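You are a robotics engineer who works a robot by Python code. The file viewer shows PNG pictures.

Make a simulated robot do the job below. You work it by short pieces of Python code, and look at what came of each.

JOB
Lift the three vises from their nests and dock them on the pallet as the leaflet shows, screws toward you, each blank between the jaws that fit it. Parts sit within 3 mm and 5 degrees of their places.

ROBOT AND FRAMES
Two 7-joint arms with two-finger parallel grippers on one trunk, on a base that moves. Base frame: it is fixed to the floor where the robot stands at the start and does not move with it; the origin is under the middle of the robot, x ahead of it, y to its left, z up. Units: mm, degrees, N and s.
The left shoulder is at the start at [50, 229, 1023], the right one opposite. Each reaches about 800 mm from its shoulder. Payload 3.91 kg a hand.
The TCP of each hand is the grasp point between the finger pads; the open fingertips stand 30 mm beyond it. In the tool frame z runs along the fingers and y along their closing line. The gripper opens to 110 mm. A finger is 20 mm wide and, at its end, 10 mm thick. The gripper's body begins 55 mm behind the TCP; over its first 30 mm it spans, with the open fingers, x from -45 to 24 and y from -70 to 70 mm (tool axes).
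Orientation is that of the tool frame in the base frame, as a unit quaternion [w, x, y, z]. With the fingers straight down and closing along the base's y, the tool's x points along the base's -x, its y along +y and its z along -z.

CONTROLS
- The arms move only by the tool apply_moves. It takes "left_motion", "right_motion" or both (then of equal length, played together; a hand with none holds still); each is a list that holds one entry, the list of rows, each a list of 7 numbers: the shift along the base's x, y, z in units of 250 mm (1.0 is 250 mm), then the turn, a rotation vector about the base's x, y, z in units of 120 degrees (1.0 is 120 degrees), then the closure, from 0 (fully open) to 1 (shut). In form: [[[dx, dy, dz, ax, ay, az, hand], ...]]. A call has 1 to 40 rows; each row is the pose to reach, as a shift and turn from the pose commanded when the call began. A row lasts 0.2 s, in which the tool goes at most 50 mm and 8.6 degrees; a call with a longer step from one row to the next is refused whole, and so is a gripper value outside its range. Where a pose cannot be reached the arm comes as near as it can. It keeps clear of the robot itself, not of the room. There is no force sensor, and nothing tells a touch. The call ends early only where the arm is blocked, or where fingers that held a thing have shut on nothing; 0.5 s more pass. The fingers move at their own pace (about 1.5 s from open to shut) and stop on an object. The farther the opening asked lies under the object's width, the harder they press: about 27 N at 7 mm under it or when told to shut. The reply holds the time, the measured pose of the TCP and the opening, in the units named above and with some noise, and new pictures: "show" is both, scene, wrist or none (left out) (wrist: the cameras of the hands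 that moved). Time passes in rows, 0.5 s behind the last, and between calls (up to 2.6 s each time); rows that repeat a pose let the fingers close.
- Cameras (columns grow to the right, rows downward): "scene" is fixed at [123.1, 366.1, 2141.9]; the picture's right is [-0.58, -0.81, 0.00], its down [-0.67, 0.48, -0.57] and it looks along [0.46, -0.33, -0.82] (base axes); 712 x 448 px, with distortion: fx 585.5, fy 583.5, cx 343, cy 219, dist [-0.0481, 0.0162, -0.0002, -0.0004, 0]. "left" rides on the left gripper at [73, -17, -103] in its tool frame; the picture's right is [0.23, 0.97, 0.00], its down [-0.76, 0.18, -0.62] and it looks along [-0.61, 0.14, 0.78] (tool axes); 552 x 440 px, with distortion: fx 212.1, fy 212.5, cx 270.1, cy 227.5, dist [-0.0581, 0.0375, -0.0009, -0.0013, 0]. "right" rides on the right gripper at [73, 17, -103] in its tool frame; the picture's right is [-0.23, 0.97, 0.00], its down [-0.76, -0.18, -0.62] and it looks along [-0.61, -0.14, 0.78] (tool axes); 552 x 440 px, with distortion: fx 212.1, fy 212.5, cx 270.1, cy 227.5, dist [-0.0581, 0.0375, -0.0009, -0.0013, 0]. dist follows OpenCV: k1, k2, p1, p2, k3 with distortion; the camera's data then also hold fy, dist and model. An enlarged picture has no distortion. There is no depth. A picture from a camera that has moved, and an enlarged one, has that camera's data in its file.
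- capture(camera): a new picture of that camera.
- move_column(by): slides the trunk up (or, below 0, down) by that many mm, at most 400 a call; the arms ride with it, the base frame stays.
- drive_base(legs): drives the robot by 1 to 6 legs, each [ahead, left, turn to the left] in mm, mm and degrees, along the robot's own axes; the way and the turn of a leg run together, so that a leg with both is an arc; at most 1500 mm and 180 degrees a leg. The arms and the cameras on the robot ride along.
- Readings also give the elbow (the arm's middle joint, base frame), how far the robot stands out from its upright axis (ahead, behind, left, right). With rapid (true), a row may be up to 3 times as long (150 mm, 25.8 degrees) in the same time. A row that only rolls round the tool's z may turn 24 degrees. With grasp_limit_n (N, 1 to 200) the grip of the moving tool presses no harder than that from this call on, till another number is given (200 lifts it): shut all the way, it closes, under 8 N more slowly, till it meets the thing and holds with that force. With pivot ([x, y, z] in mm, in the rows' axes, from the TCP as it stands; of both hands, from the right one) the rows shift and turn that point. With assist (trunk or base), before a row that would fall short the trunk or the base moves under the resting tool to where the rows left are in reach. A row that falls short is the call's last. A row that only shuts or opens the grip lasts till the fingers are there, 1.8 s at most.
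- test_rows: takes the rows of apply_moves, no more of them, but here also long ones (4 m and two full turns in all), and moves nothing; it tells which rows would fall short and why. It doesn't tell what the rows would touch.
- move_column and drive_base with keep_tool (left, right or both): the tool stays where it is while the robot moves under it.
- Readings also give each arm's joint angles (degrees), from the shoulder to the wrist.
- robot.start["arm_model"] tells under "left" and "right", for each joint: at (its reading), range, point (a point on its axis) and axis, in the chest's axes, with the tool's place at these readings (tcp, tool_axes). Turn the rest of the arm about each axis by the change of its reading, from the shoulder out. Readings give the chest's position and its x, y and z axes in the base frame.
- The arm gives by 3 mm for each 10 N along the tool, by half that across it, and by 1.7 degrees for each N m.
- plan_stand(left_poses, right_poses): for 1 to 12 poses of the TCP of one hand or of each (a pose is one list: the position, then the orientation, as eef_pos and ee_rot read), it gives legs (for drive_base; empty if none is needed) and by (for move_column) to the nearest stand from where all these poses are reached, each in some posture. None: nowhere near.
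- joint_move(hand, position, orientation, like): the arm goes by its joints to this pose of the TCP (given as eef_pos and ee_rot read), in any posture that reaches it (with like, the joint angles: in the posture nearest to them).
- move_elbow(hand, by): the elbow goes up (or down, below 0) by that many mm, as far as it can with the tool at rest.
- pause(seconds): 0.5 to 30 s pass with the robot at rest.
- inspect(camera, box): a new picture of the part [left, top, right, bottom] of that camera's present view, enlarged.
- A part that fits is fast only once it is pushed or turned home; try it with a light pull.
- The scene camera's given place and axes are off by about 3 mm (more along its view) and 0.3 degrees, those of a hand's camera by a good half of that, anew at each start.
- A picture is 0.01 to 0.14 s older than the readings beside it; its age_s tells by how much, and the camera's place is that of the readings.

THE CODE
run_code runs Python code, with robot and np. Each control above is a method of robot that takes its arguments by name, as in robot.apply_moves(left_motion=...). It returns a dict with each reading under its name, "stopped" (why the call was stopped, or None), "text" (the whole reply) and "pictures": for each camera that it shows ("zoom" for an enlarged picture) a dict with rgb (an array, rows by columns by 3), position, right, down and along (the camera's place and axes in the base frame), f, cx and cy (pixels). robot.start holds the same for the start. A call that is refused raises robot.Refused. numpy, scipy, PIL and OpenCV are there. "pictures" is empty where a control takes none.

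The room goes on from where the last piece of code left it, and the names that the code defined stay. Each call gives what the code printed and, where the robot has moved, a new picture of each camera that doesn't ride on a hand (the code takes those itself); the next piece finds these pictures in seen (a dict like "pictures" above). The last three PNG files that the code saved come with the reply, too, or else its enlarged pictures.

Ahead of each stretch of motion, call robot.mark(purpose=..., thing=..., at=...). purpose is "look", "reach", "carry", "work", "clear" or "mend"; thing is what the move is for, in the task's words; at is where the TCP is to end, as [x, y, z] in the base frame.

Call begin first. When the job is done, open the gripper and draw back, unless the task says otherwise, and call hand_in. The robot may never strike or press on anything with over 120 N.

Request:
begin()

```text
The code runs in /workdir/runs/start0.
clock: 0.0
left_eef_pos: [378.3, 174.0, 1113.3]
left_ee_rot: [-0.001, -0.001, 1.0, -0.001]
left_width: 109.9
left_joint angles: [124.2, 39.8, -81.4, 96.7, -57.7, 115.2, -113.6]
left_elbow: [257.4, 411.7, 1166.6]
right_eef_pos: [324.9, -134.2, 1127.8]
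right_ee_rot: [0.0, -0.001, 1.0, 0.0]
right_width: 110.0
right_joint angles: [125.2, 35.6, -75.0, 102.1, -51.0, 115.2, -100.4]
right_elbow: [261.7, -394.5, 1177.3]
trunk travel left (down, up): [-243.0, 260.0]
robot x, y, heading: [0.0, -1.5, -0.3]
stands out: [423.0, 295.0, 478.0, 460.0]
chest position: [0.7, 1.4, 1024.4]
chest axes: [[1.0, 0.0, 0.0], [0.0, 1.0, 0.0], [0.0, 0.0, 1.0]]
at 0 s; pictures: scene
```

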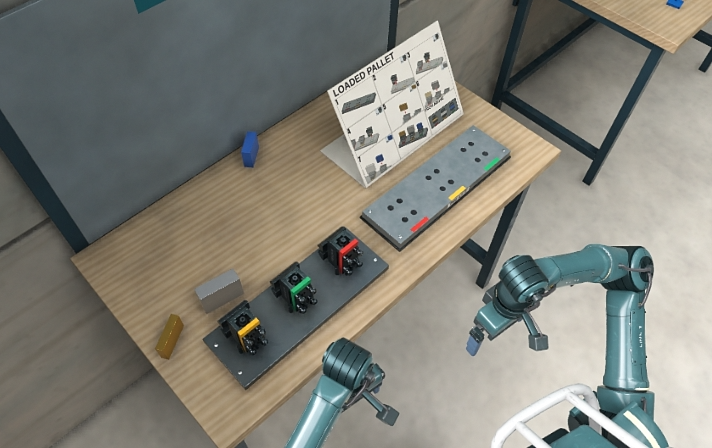

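```python
from PIL import Image
import cv2
def sv(p,name):
    Image.fromarray(p['rgb']).save(name)
print(robot.start.keys())
print(robot.start['arm_model'])
for n,b in [('leaf',[320,15,480,190]),('vises',[195,215,395,395]),('pal',[350,115,520,255])]:
    r=robot.inspect(camera='scene',box=b)
    p=r['pictures']['zoom']; print(p['rgb'].shape,{k:v for k,v in p.items() if k!='rgb'})
    sv(p,n+'.png')
print(r['text'])
```

```text
dict_keys(['stopped', 'text', 'clock', 'left_eef_pos', 'left_ee_rot', 'left_width', 'left_joint angles', 'left_elbow', 'right_eef_pos', 'right_ee_rot', 'right_width', 'right_joint angles', 'right_elbow', 'trunk travel left (down, up)', 'robot x, y, heading', 'stands out', 'chest position', 'chest axes', 'pictures', 'arm_model'])
{'left': {'at': [124.17, 39.79, -81.42, 96.66, -57.65, 115.16, -113.57], 'range': [[-66.0, 170.0], [-23.0, 147.0], [-147.0, 147.0], [2.0, 144.0], [-164.0, 164.0], [-115.0, 115.0], [-172.0, 172.0]], 'point': [[50.0, 164.6, 0.0], [50.0, 229.0, 0.0], [109.1, 288.5, 40.1], [255.9, 412.2, 143.4], [304.4, 343.6, 193.9], [378.4, 174.5, 280.7], [378.5, 174.4, 225.7]], 'axis': [[0.0, -1.0, 0.0], [-0.5617, 0.0, 0.8274], [-0.6358, -0.64, -0.4316], [0.6344, -0.1146, -0.7645], [-0.363, 0.8289, -0.4255], [0.916, 0.4012, 0.0001], [-0.0002, 0.0003, 1.0]], 'slides': [False, False, False, False, False, False, False], 'tcp': [378.5, 174.4, 90.7], 'tool_axes': [[-1.0, -0.0014, -0.0002], [-0.0014, 1.0, -0.0003], [0.0002, -0.0003, -1.0]]}, 'right': {'at': [125.17, 35.58, -75.0, 102.12, -50.98, 115.16, -100.44], 'range': [[-66.0, 170.0], [-23.0, 147.0], [-147.0, 147.0], [2.0, 144.0], [-164.0, 164.0], [-115.0, 115.0], [-172.0, 172.0]], 'point': [[50.0, -164.6, 0.0], [50.0, -229.0, 0.0], [111.8, -283.1, 43.6], [262.3, -393.7, 155.9], [292.3, -316.3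, 208.1], [325.7, -134.7, 294.8], [325.8, -134.7, 239.8]], 'axis': [[0.0, -1.0, 0.0], [0.576, 0.0, -0.8175], [0.6648, -0.5818, 0.4684], [-0.6795, -0.2106, 0.7028], [0.1638, 0.8902, 0.425], [-0.9834, 0.1813, -0.0007], [0.0007, -0.0003, -1.0]], 'slides': [False, False, False, False, False, False, False], 'tcp': [325.9, -134.7, 104.8], 'tool_axes': [[-1.0, 0.0001, -0.0007], [0.0001, 1.0, -0.0003], [0.0007, -0.0003, -1.0]]}}
(449, 712, 3) {'position': array([ 123.1,  366.1, 2141.9]), 'right': array([-0.5797, -0.8148,  0.    ]), 'down': array([-0.67  ,  0.4767, -0.5691]), 'along': array([ 0.4637, -0.3299, -0.8223]), 'f': 1482.8, 'cx': 210.2, 'cy': 522.5, 'age_s': 0.036}
(449, 712, 3) {'position': array([ 123.1,  366.1, 2141.9]), 'right': array([-0.5797, -0.8148,  0.    ]), 'down': array([-0.67  ,  0.4767, -0.5691]), 'along': array([ 0.4637, -0.3299, -0.8223]), 'f': 1445.2, 'cx': 475.3, 'cy': 9.8, 'age_s': 0.036}
(449, 712, 3) {'position': array([ 123.1,  366.1, 2141.9]), 'right': array([-0.5797, -0.8148,  0.    ]), 'down': array([-0.67  ,  0.4767, -0.5691]), 'along': array([ 0.4637, -0.3299, -0.8223]), 'f': 1861.2, 'cx': 61.7, 'cy': 333.5, 'age_s': 0.036}
3.18 times; it has an f, cx and cy of its own
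at 0 s; pictures: leaf.png, vises.png, pal.png
```

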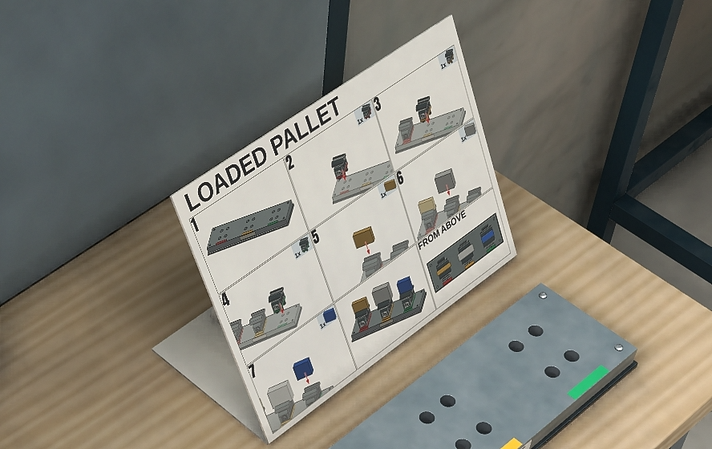

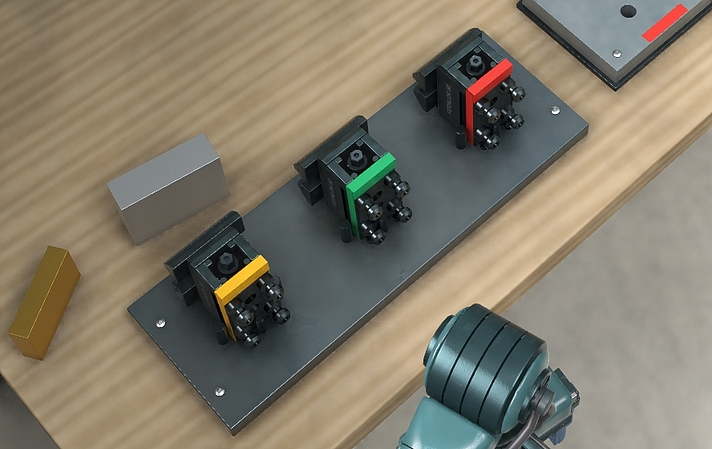

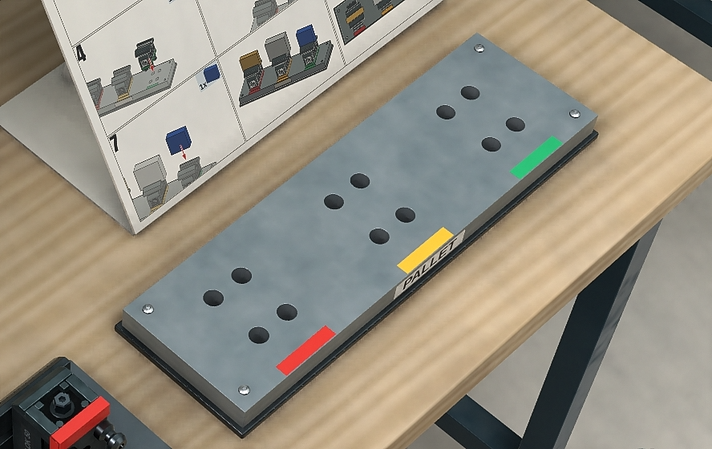

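```python
def zoom(b,name=None,cam='scene',up=1):
    r=robot.inspect(camera=cam,box=b)
    p=r['pictures']['zoom']
    if name:
        im=Image.fromarray(p['rgb'])
        if up!=1: im=im.resize((int(im.width*up),int(im.height*up)),Image.LANCZOS)
        im.save(name)
    return p
L1=zoom([325,50,435,120],'l1.png',up=2)
L2=zoom([345,110,455,185],'l2.png',up=2)
L3=zoom([385,60,490,135],'l3.png',up=2)
```

```text
at 0 s; pictures: l1.png, l2.png, l3.png
```

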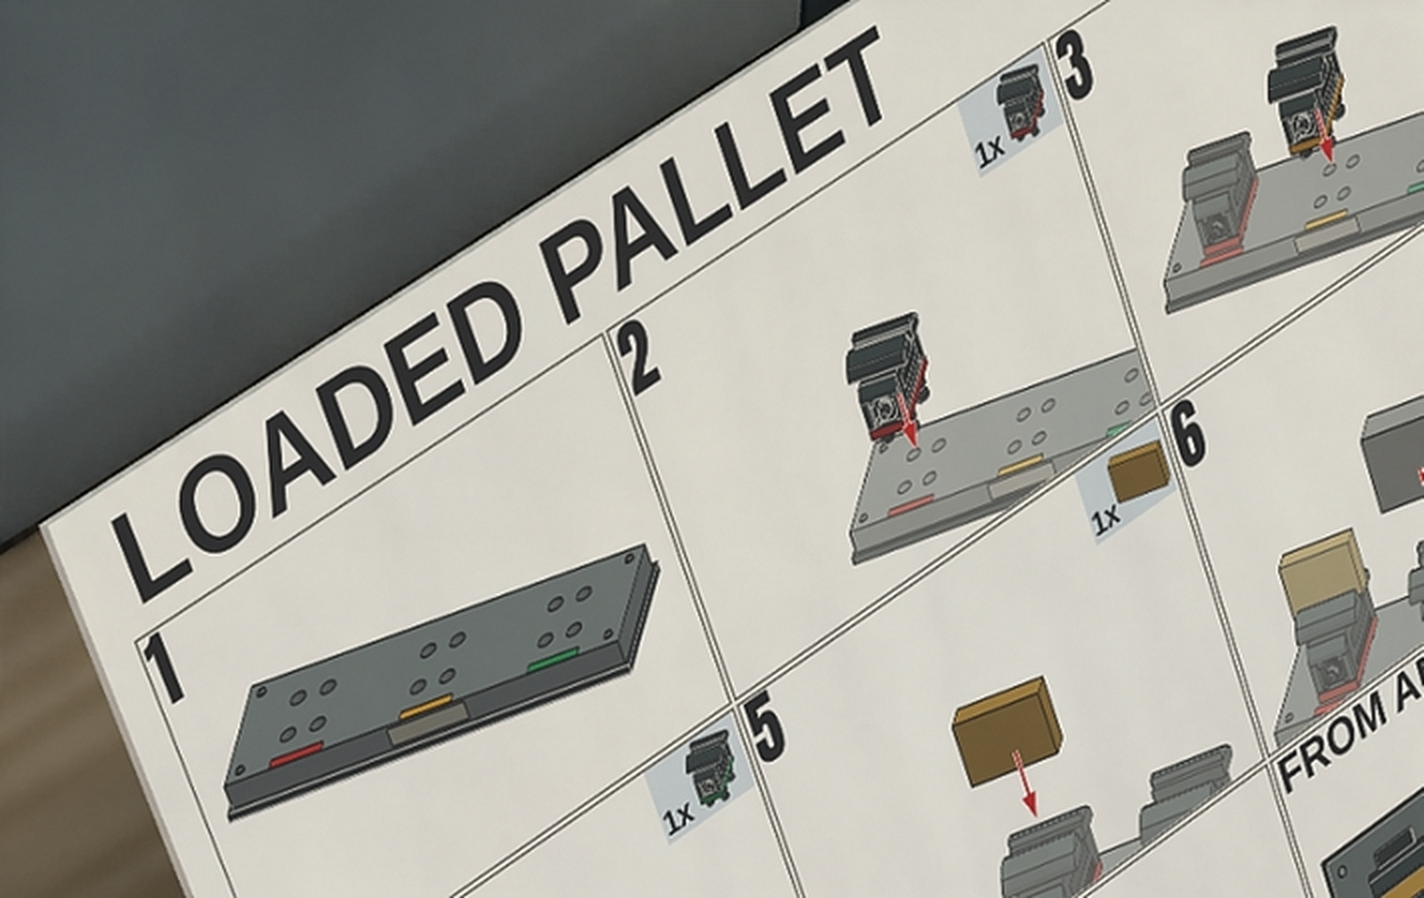

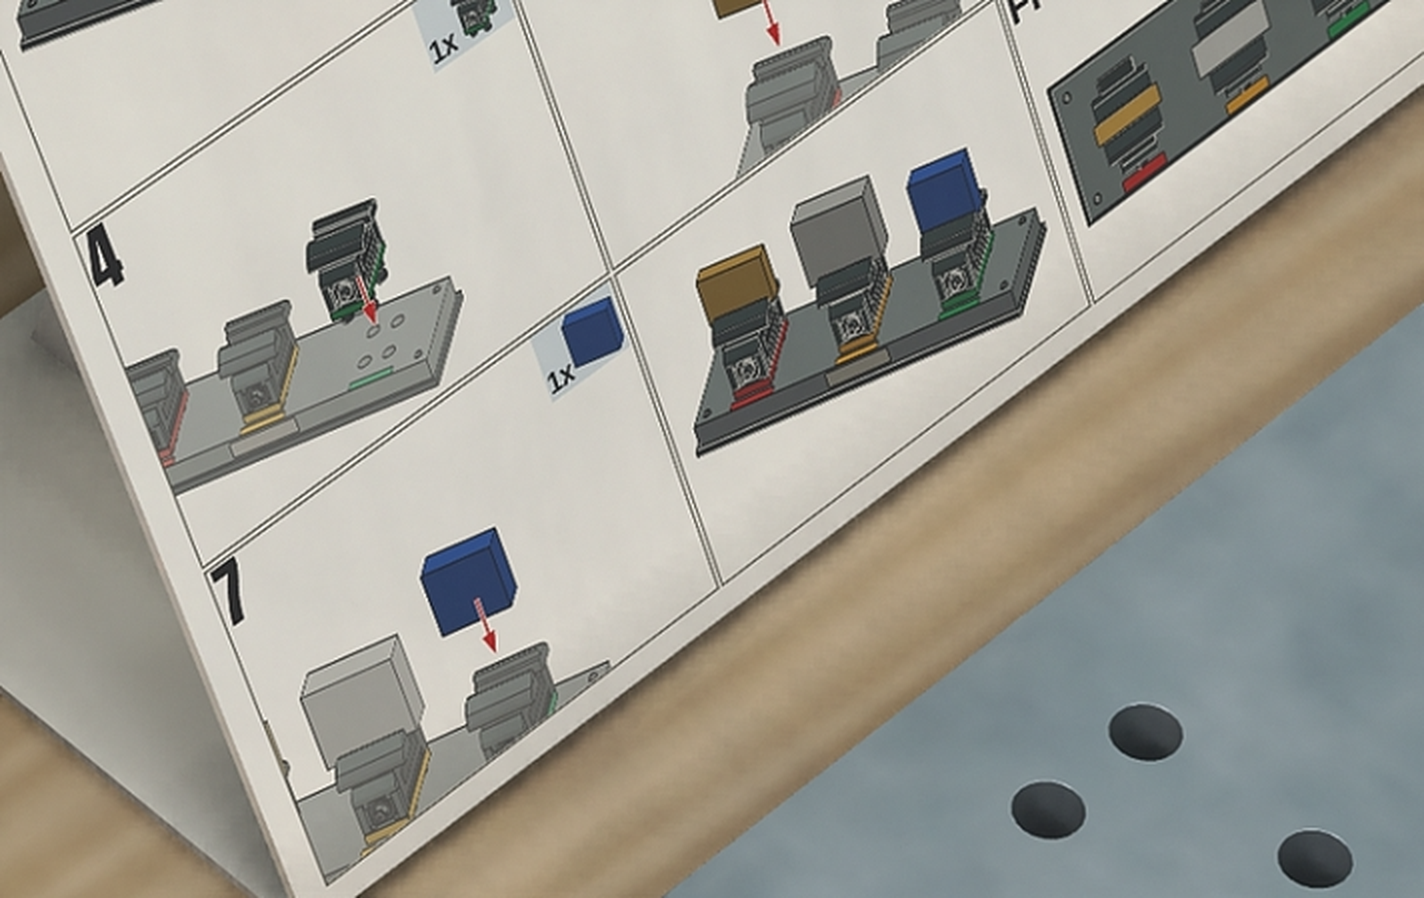

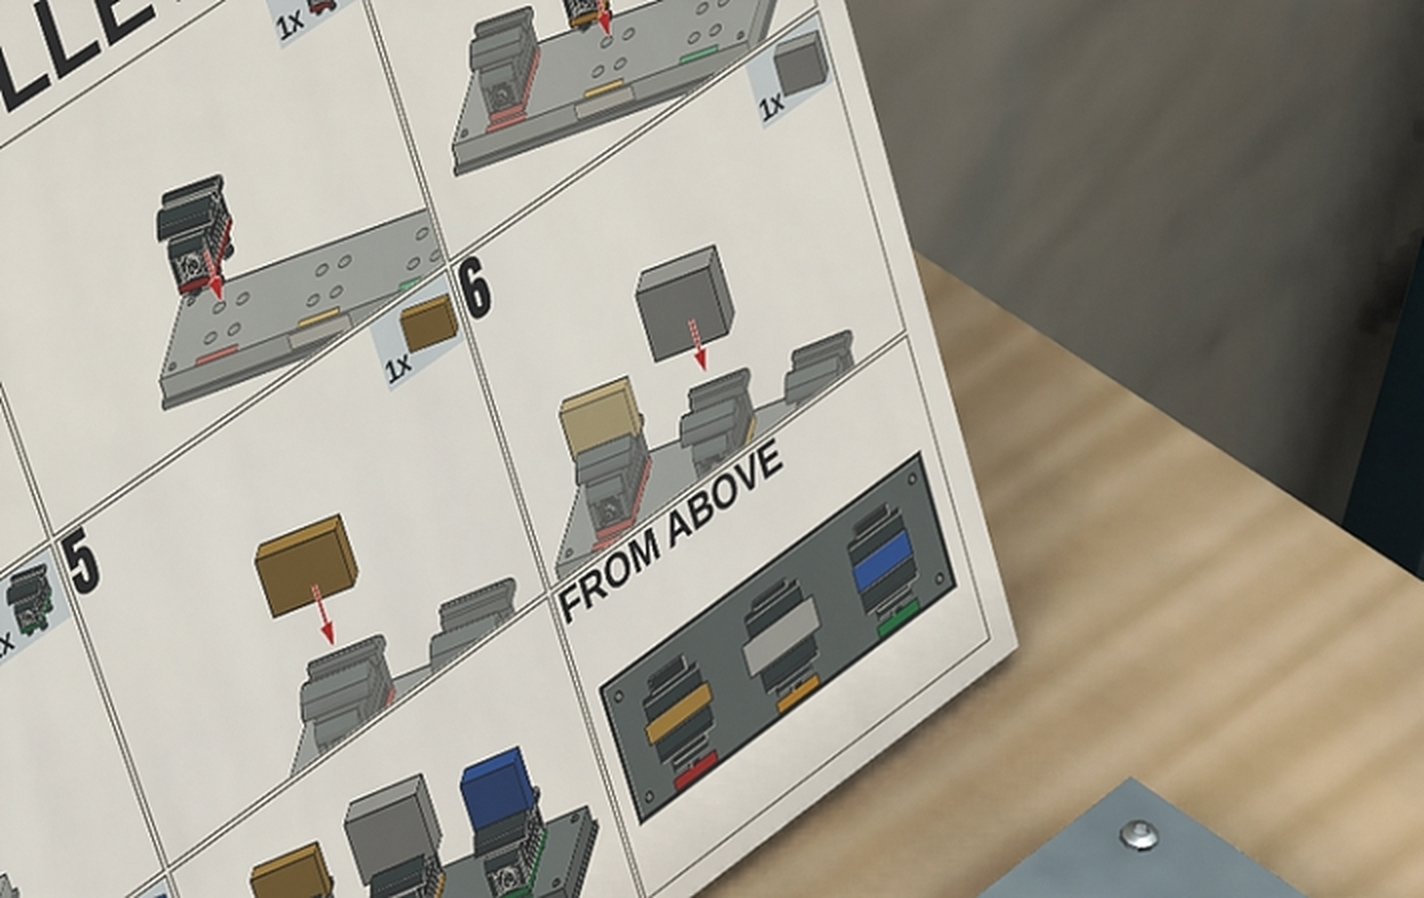

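```python
V1=zoom([300,215,400,285],'v1.png',up=2)
V2=zoom([245,252,345,322],'v2.png',up=2)
V3=zoom([195,292,295,362],'v3.png',up=2)
```

```text
at 0 s; pictures: v1.png, v2.png, v3.png
```

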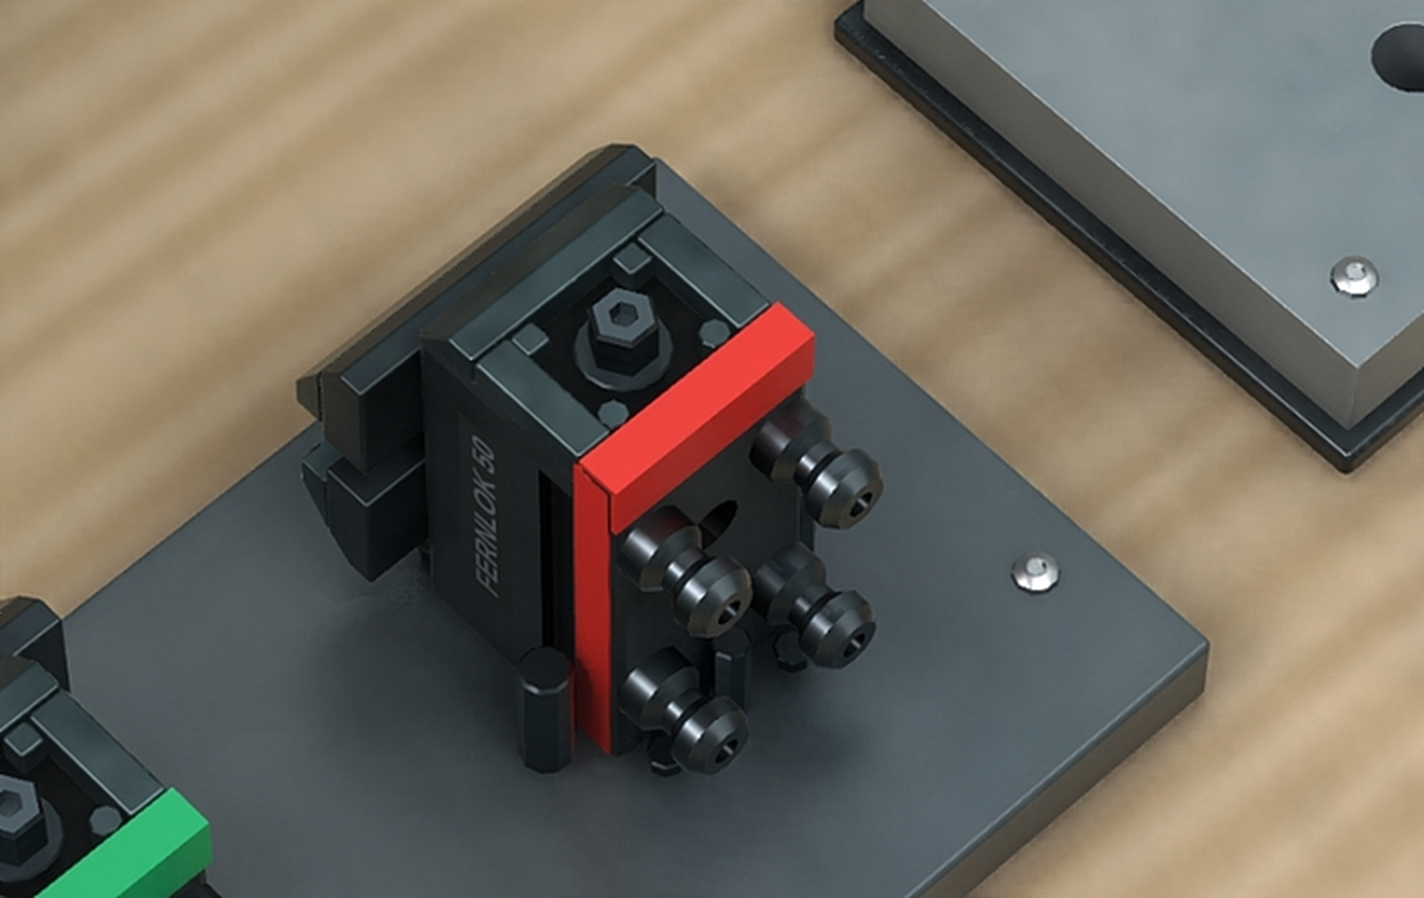

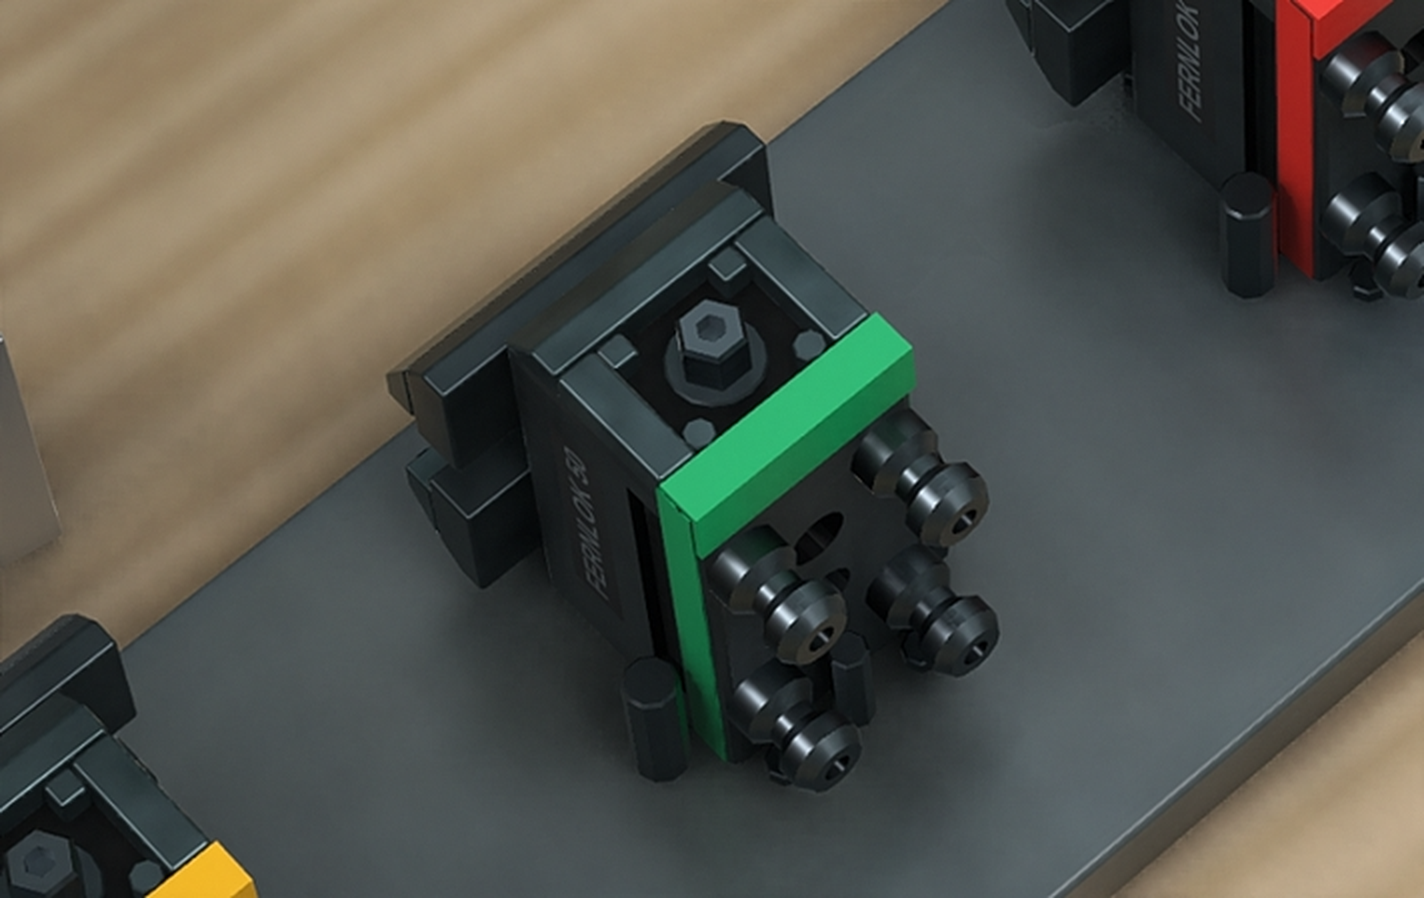

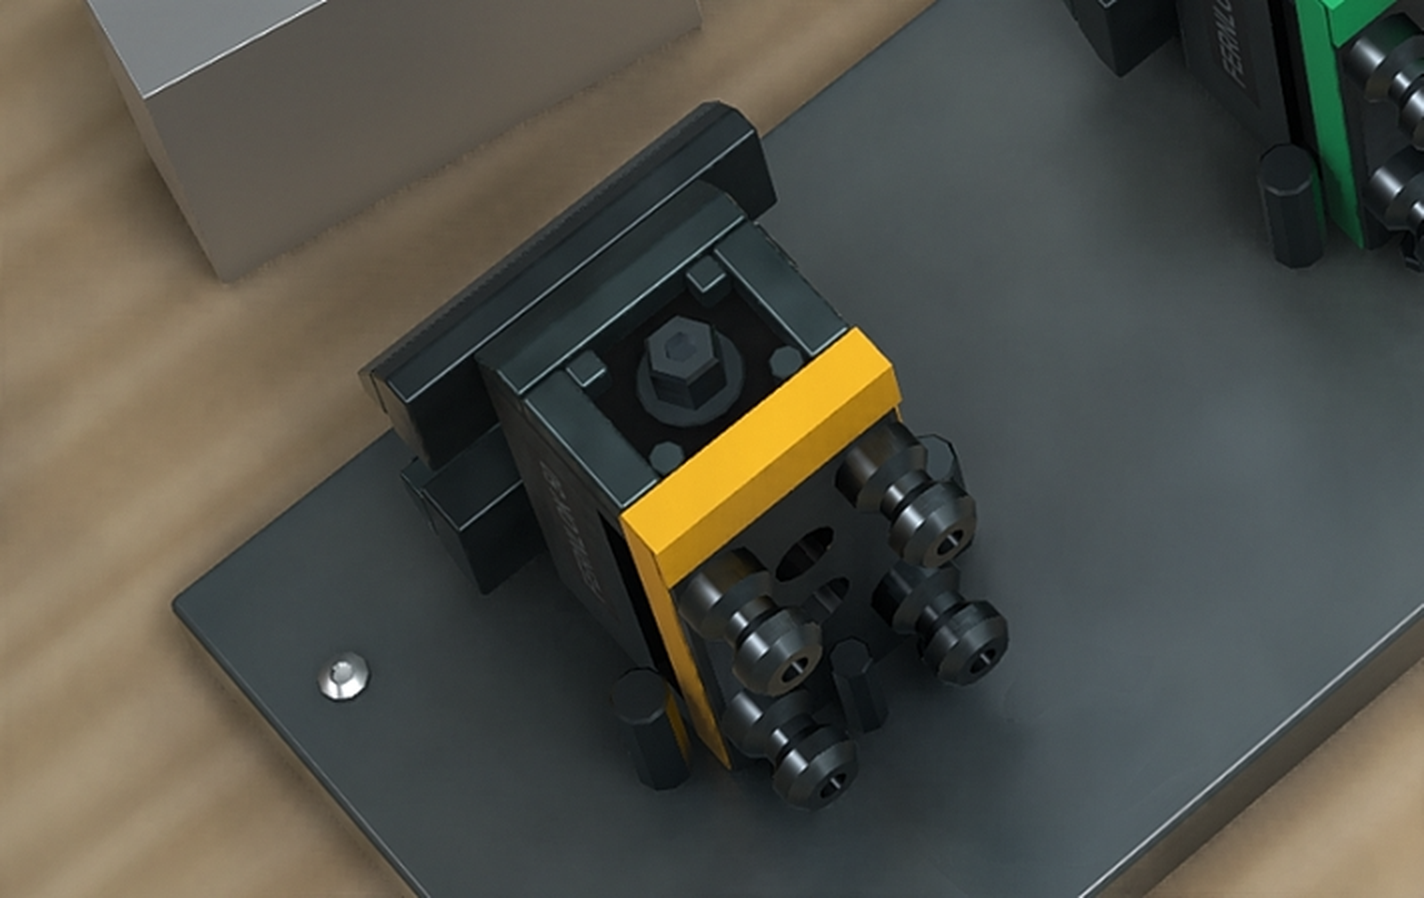

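```python
def cap(c,name=None,up=2):
    r=robot.capture(camera=c); p=r['pictures'][c]
    if name:
        im=Image.fromarray(p['rgb']); im.resize((int(im.width*up),int(im.height*up)),Image.LANCZOS).save(name)
    return p
CL0=cap('left','cl.png'); CR0=cap('right','cr.png'); S0=cap('scene','sc.png')
for p in (CL0,CR0,S0): print({k:v for k,v in p.items() if k!='rgb'})
```

```text
{'position': array([ 305.4,  157. , 1217.2]), 'right': array([-2.281e-01,  9.736e-01, -7.000e-04]), 'down': array([0.7618, 0.1789, 0.6225]), 'along': array([ 0.6063,  0.1416, -0.7826]), 'f': 212.1, 'cx': 270.1, 'cy': 227.5, 'fy': 212.5, 'dist': array([-0.0581,  0.0375, -0.0009, -0.0013,  0.    ]), 'model': 'radial', 'age_s': 0.048}
{'position': array([ 254.2, -118.1, 1231.5]), 'right': array([ 0.227 ,  0.9739, -0.0015]), 'down': array([ 0.7603, -0.1763,  0.6252]), 'along': array([ 0.6086, -0.1431, -0.7805]), 'f': 212.1, 'cx': 270.1, 'cy': 227.5, 'fy': 212.5, 'dist': array([-0.0581,  0.0375, -0.0009, -0.0013,  0.    ]), 'model': 'radial', 'age_s': 0.036}
{'position': array([ 123.1,  366.1, 2141.9]), 'right': array([-0.5797, -0.8148,  0.    ]), 'down': array([-0.67  ,  0.4767, -0.5691]), 'along': array([ 0.4637, -0.3299, -0.8223]), 'f': 585.5, 'cx': 343.0, 'cy': 219.0, 'fy': 583.5, 'dist': array([-0.0481,  0.0162, -0.0002, -0.0004,  0.    ]), 'model': 'radial', 'age_s': 0.036}
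at 0 s; pictures: cl.png, cr.png, sc.png
```

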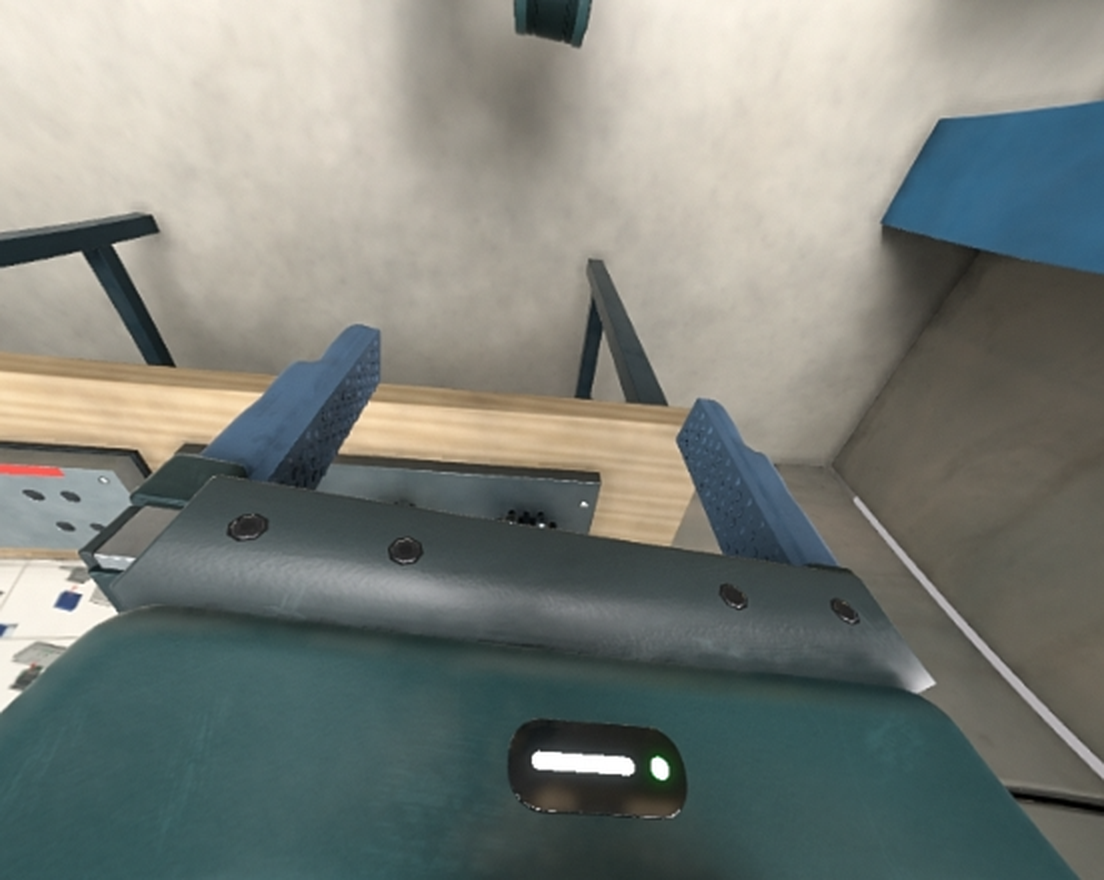

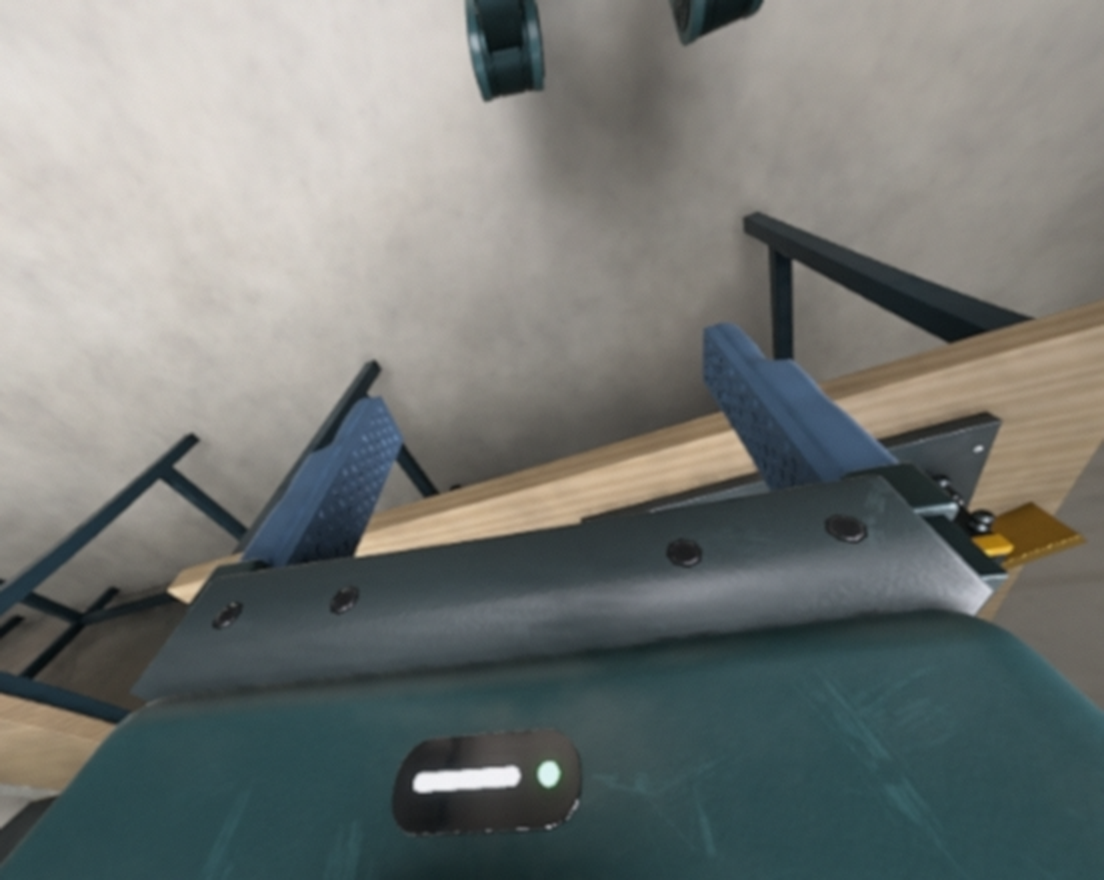

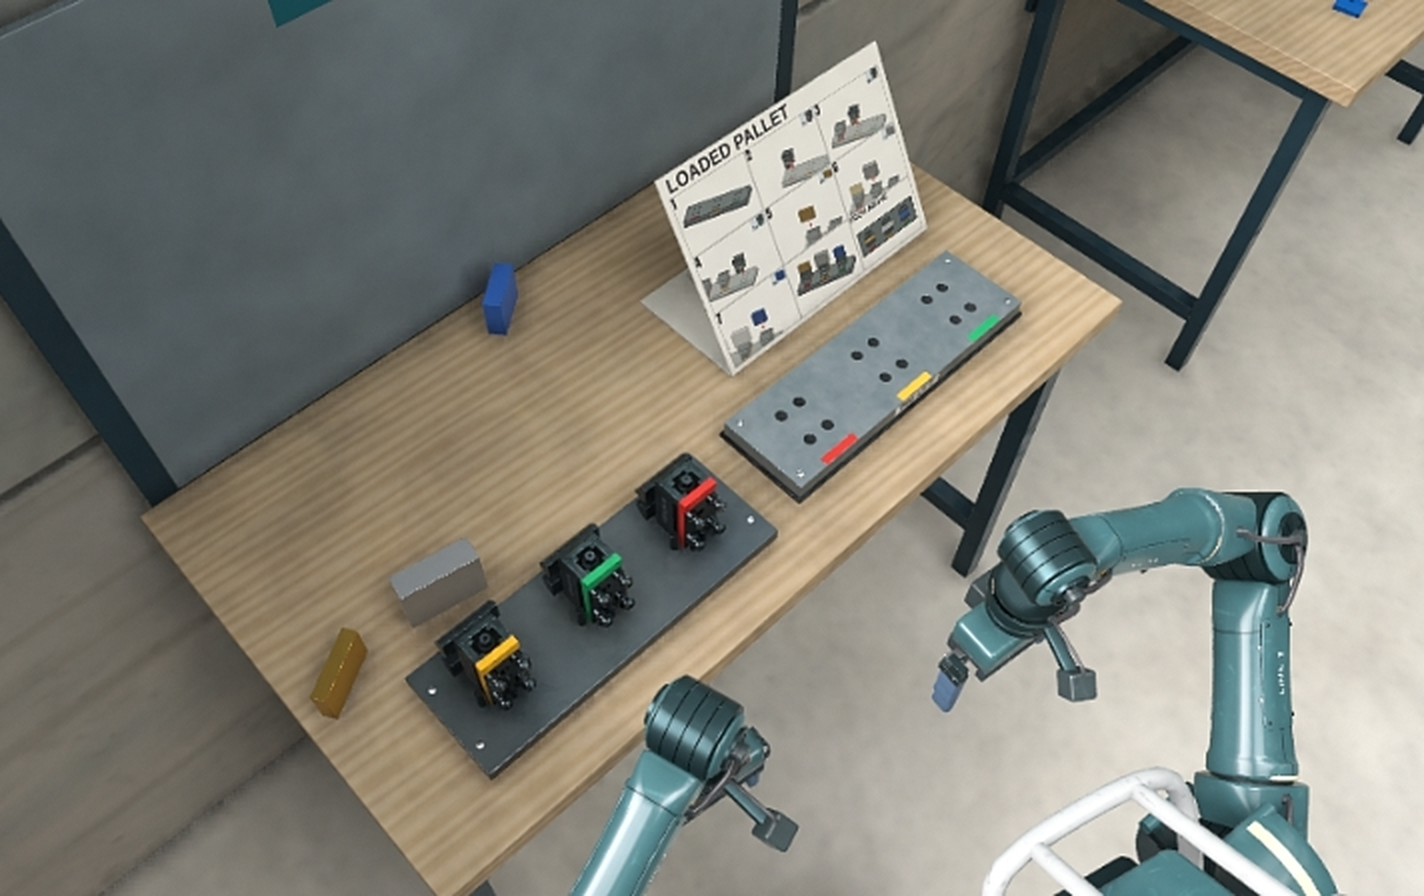

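```python
from scipy.spatial.transform import Rotation as Rot, Slerp
from scipy.optimize import least_squares
np.set_printoptions(precision=2,suppress=True,linewidth=150)
def camR(p):
    M=np.array([p['right'],p['down'],p['along']],float)
    U,_,Vt=np.linalg.svd(M); return U@Vt
def ray(p,u,v,up=1):
    if up!=1: u=(u+.5)/up-.5; v=(v+.5)/up-.5
    K=np.array([[p['f'],0,p['cx']],[0,p.get('fy',p['f']),p['cy']],[0,0,1.]])
    d=np.array(p.get('dist',np.zeros(5)),float)
    x=cv2.undistortPointsIter(np.array([[[u,v]]],float),K,d,None,None,(3,100,1e-9))[0,0]
    r=camR(p).T@np.array([x[0],x[1],1]); return np.array(p['position'],float),r/np.linalg.norm(r)
def proj(p,X,up=1):
    X=np.atleast_2d(np.array(X,float))
    K=np.array([[p['f'],0,p['cx']],[0,p.get('fy',p['f']),p['cy']],[0,0,1.]])
    d=np.array(p.get('dist',np.zeros(5)),float)
    Xc=(X-p['position'])@camR(p).T
    uv=cv2.projectPoints(Xc,np.zeros(3),np.zeros(3),K,d)[0][:,0]
    return (uv+.5)*up-.5
def onz(p,u,v,z,up=1):
    o,r=ray(p,u,v,up); return o+r*(z-o[2])/r[2]
def tri(rays):
    A=np.zeros((3,3));b=np.zeros(3)
    for o,r in rays:
        M=np.eye(3)-np.outer(r,r);A+=M;b+=M@o
    X=np.linalg.solve(A,b)
    return X,[round(float(np.linalg.norm(np.cross(X-o,r))),2) for o,r in rays]
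ZL1=zoom([0,205,92,279],'a.png','left',2)
ZL2=zoom([225,205,317,279],'b.png','left',2)
ZR1=zoom([450,200,550,290],'c.png','right',2)
```

```text
at 0 s; pictures: a.png, b.png, c.png
```

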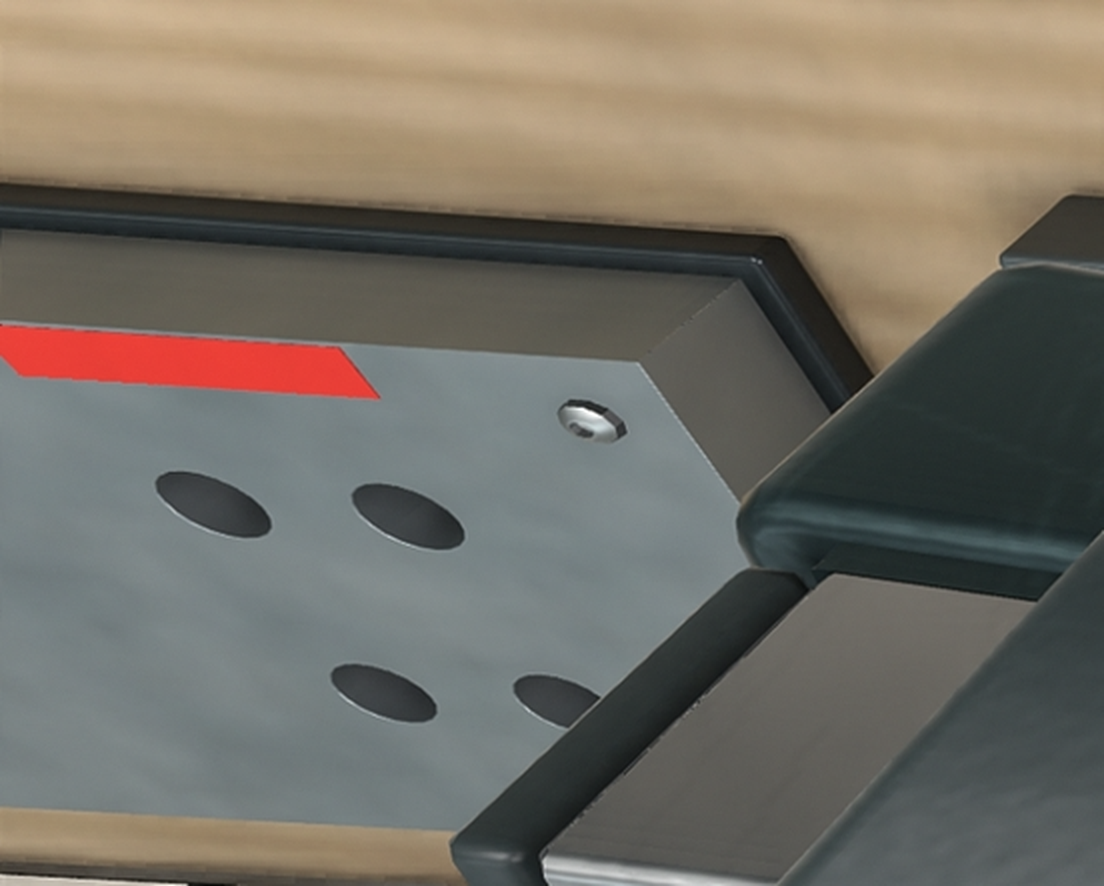

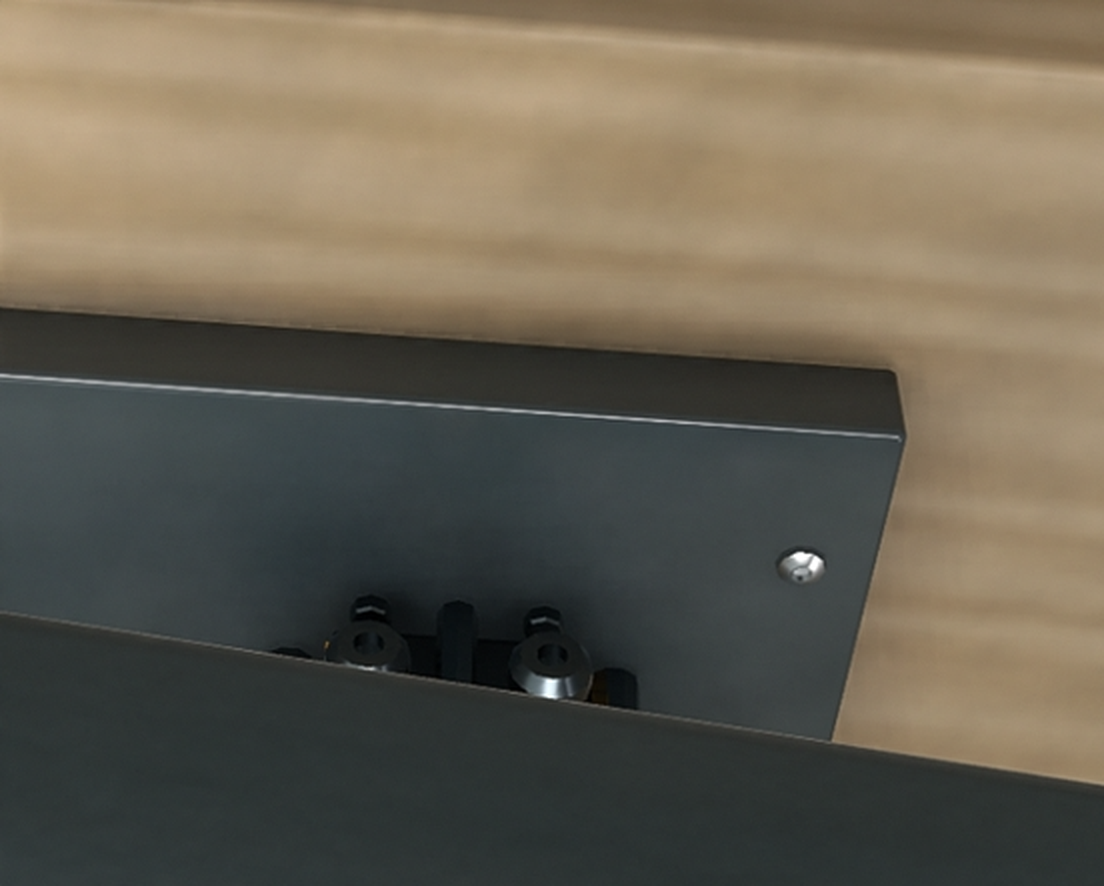

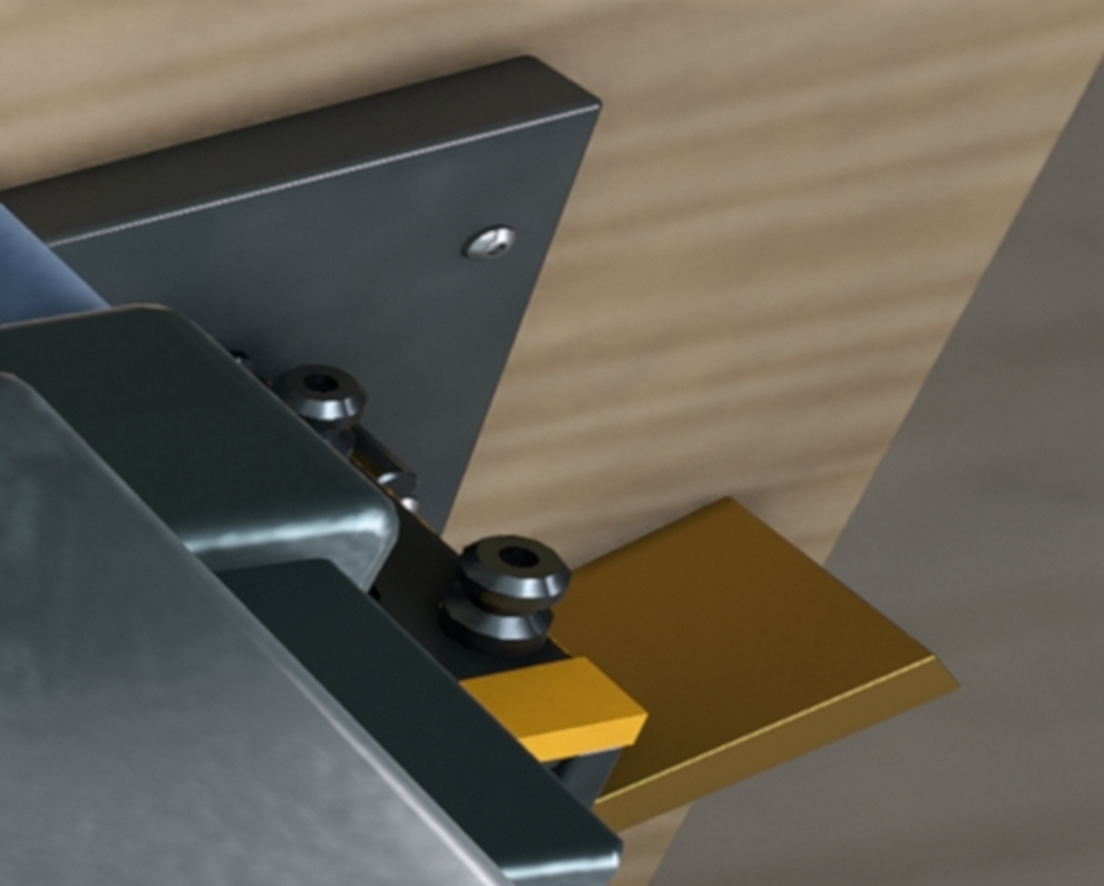

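```python
P1=zoom([345,180,455,252],'p1.png',up=2)
P2=zoom([410,120,520,205],'p2.png',up=2)
N1=zoom([140,305,270,395],'n1.png',up=2)
```

```text
at 0 s; pictures: p1.png, p2.png, n1.png
```

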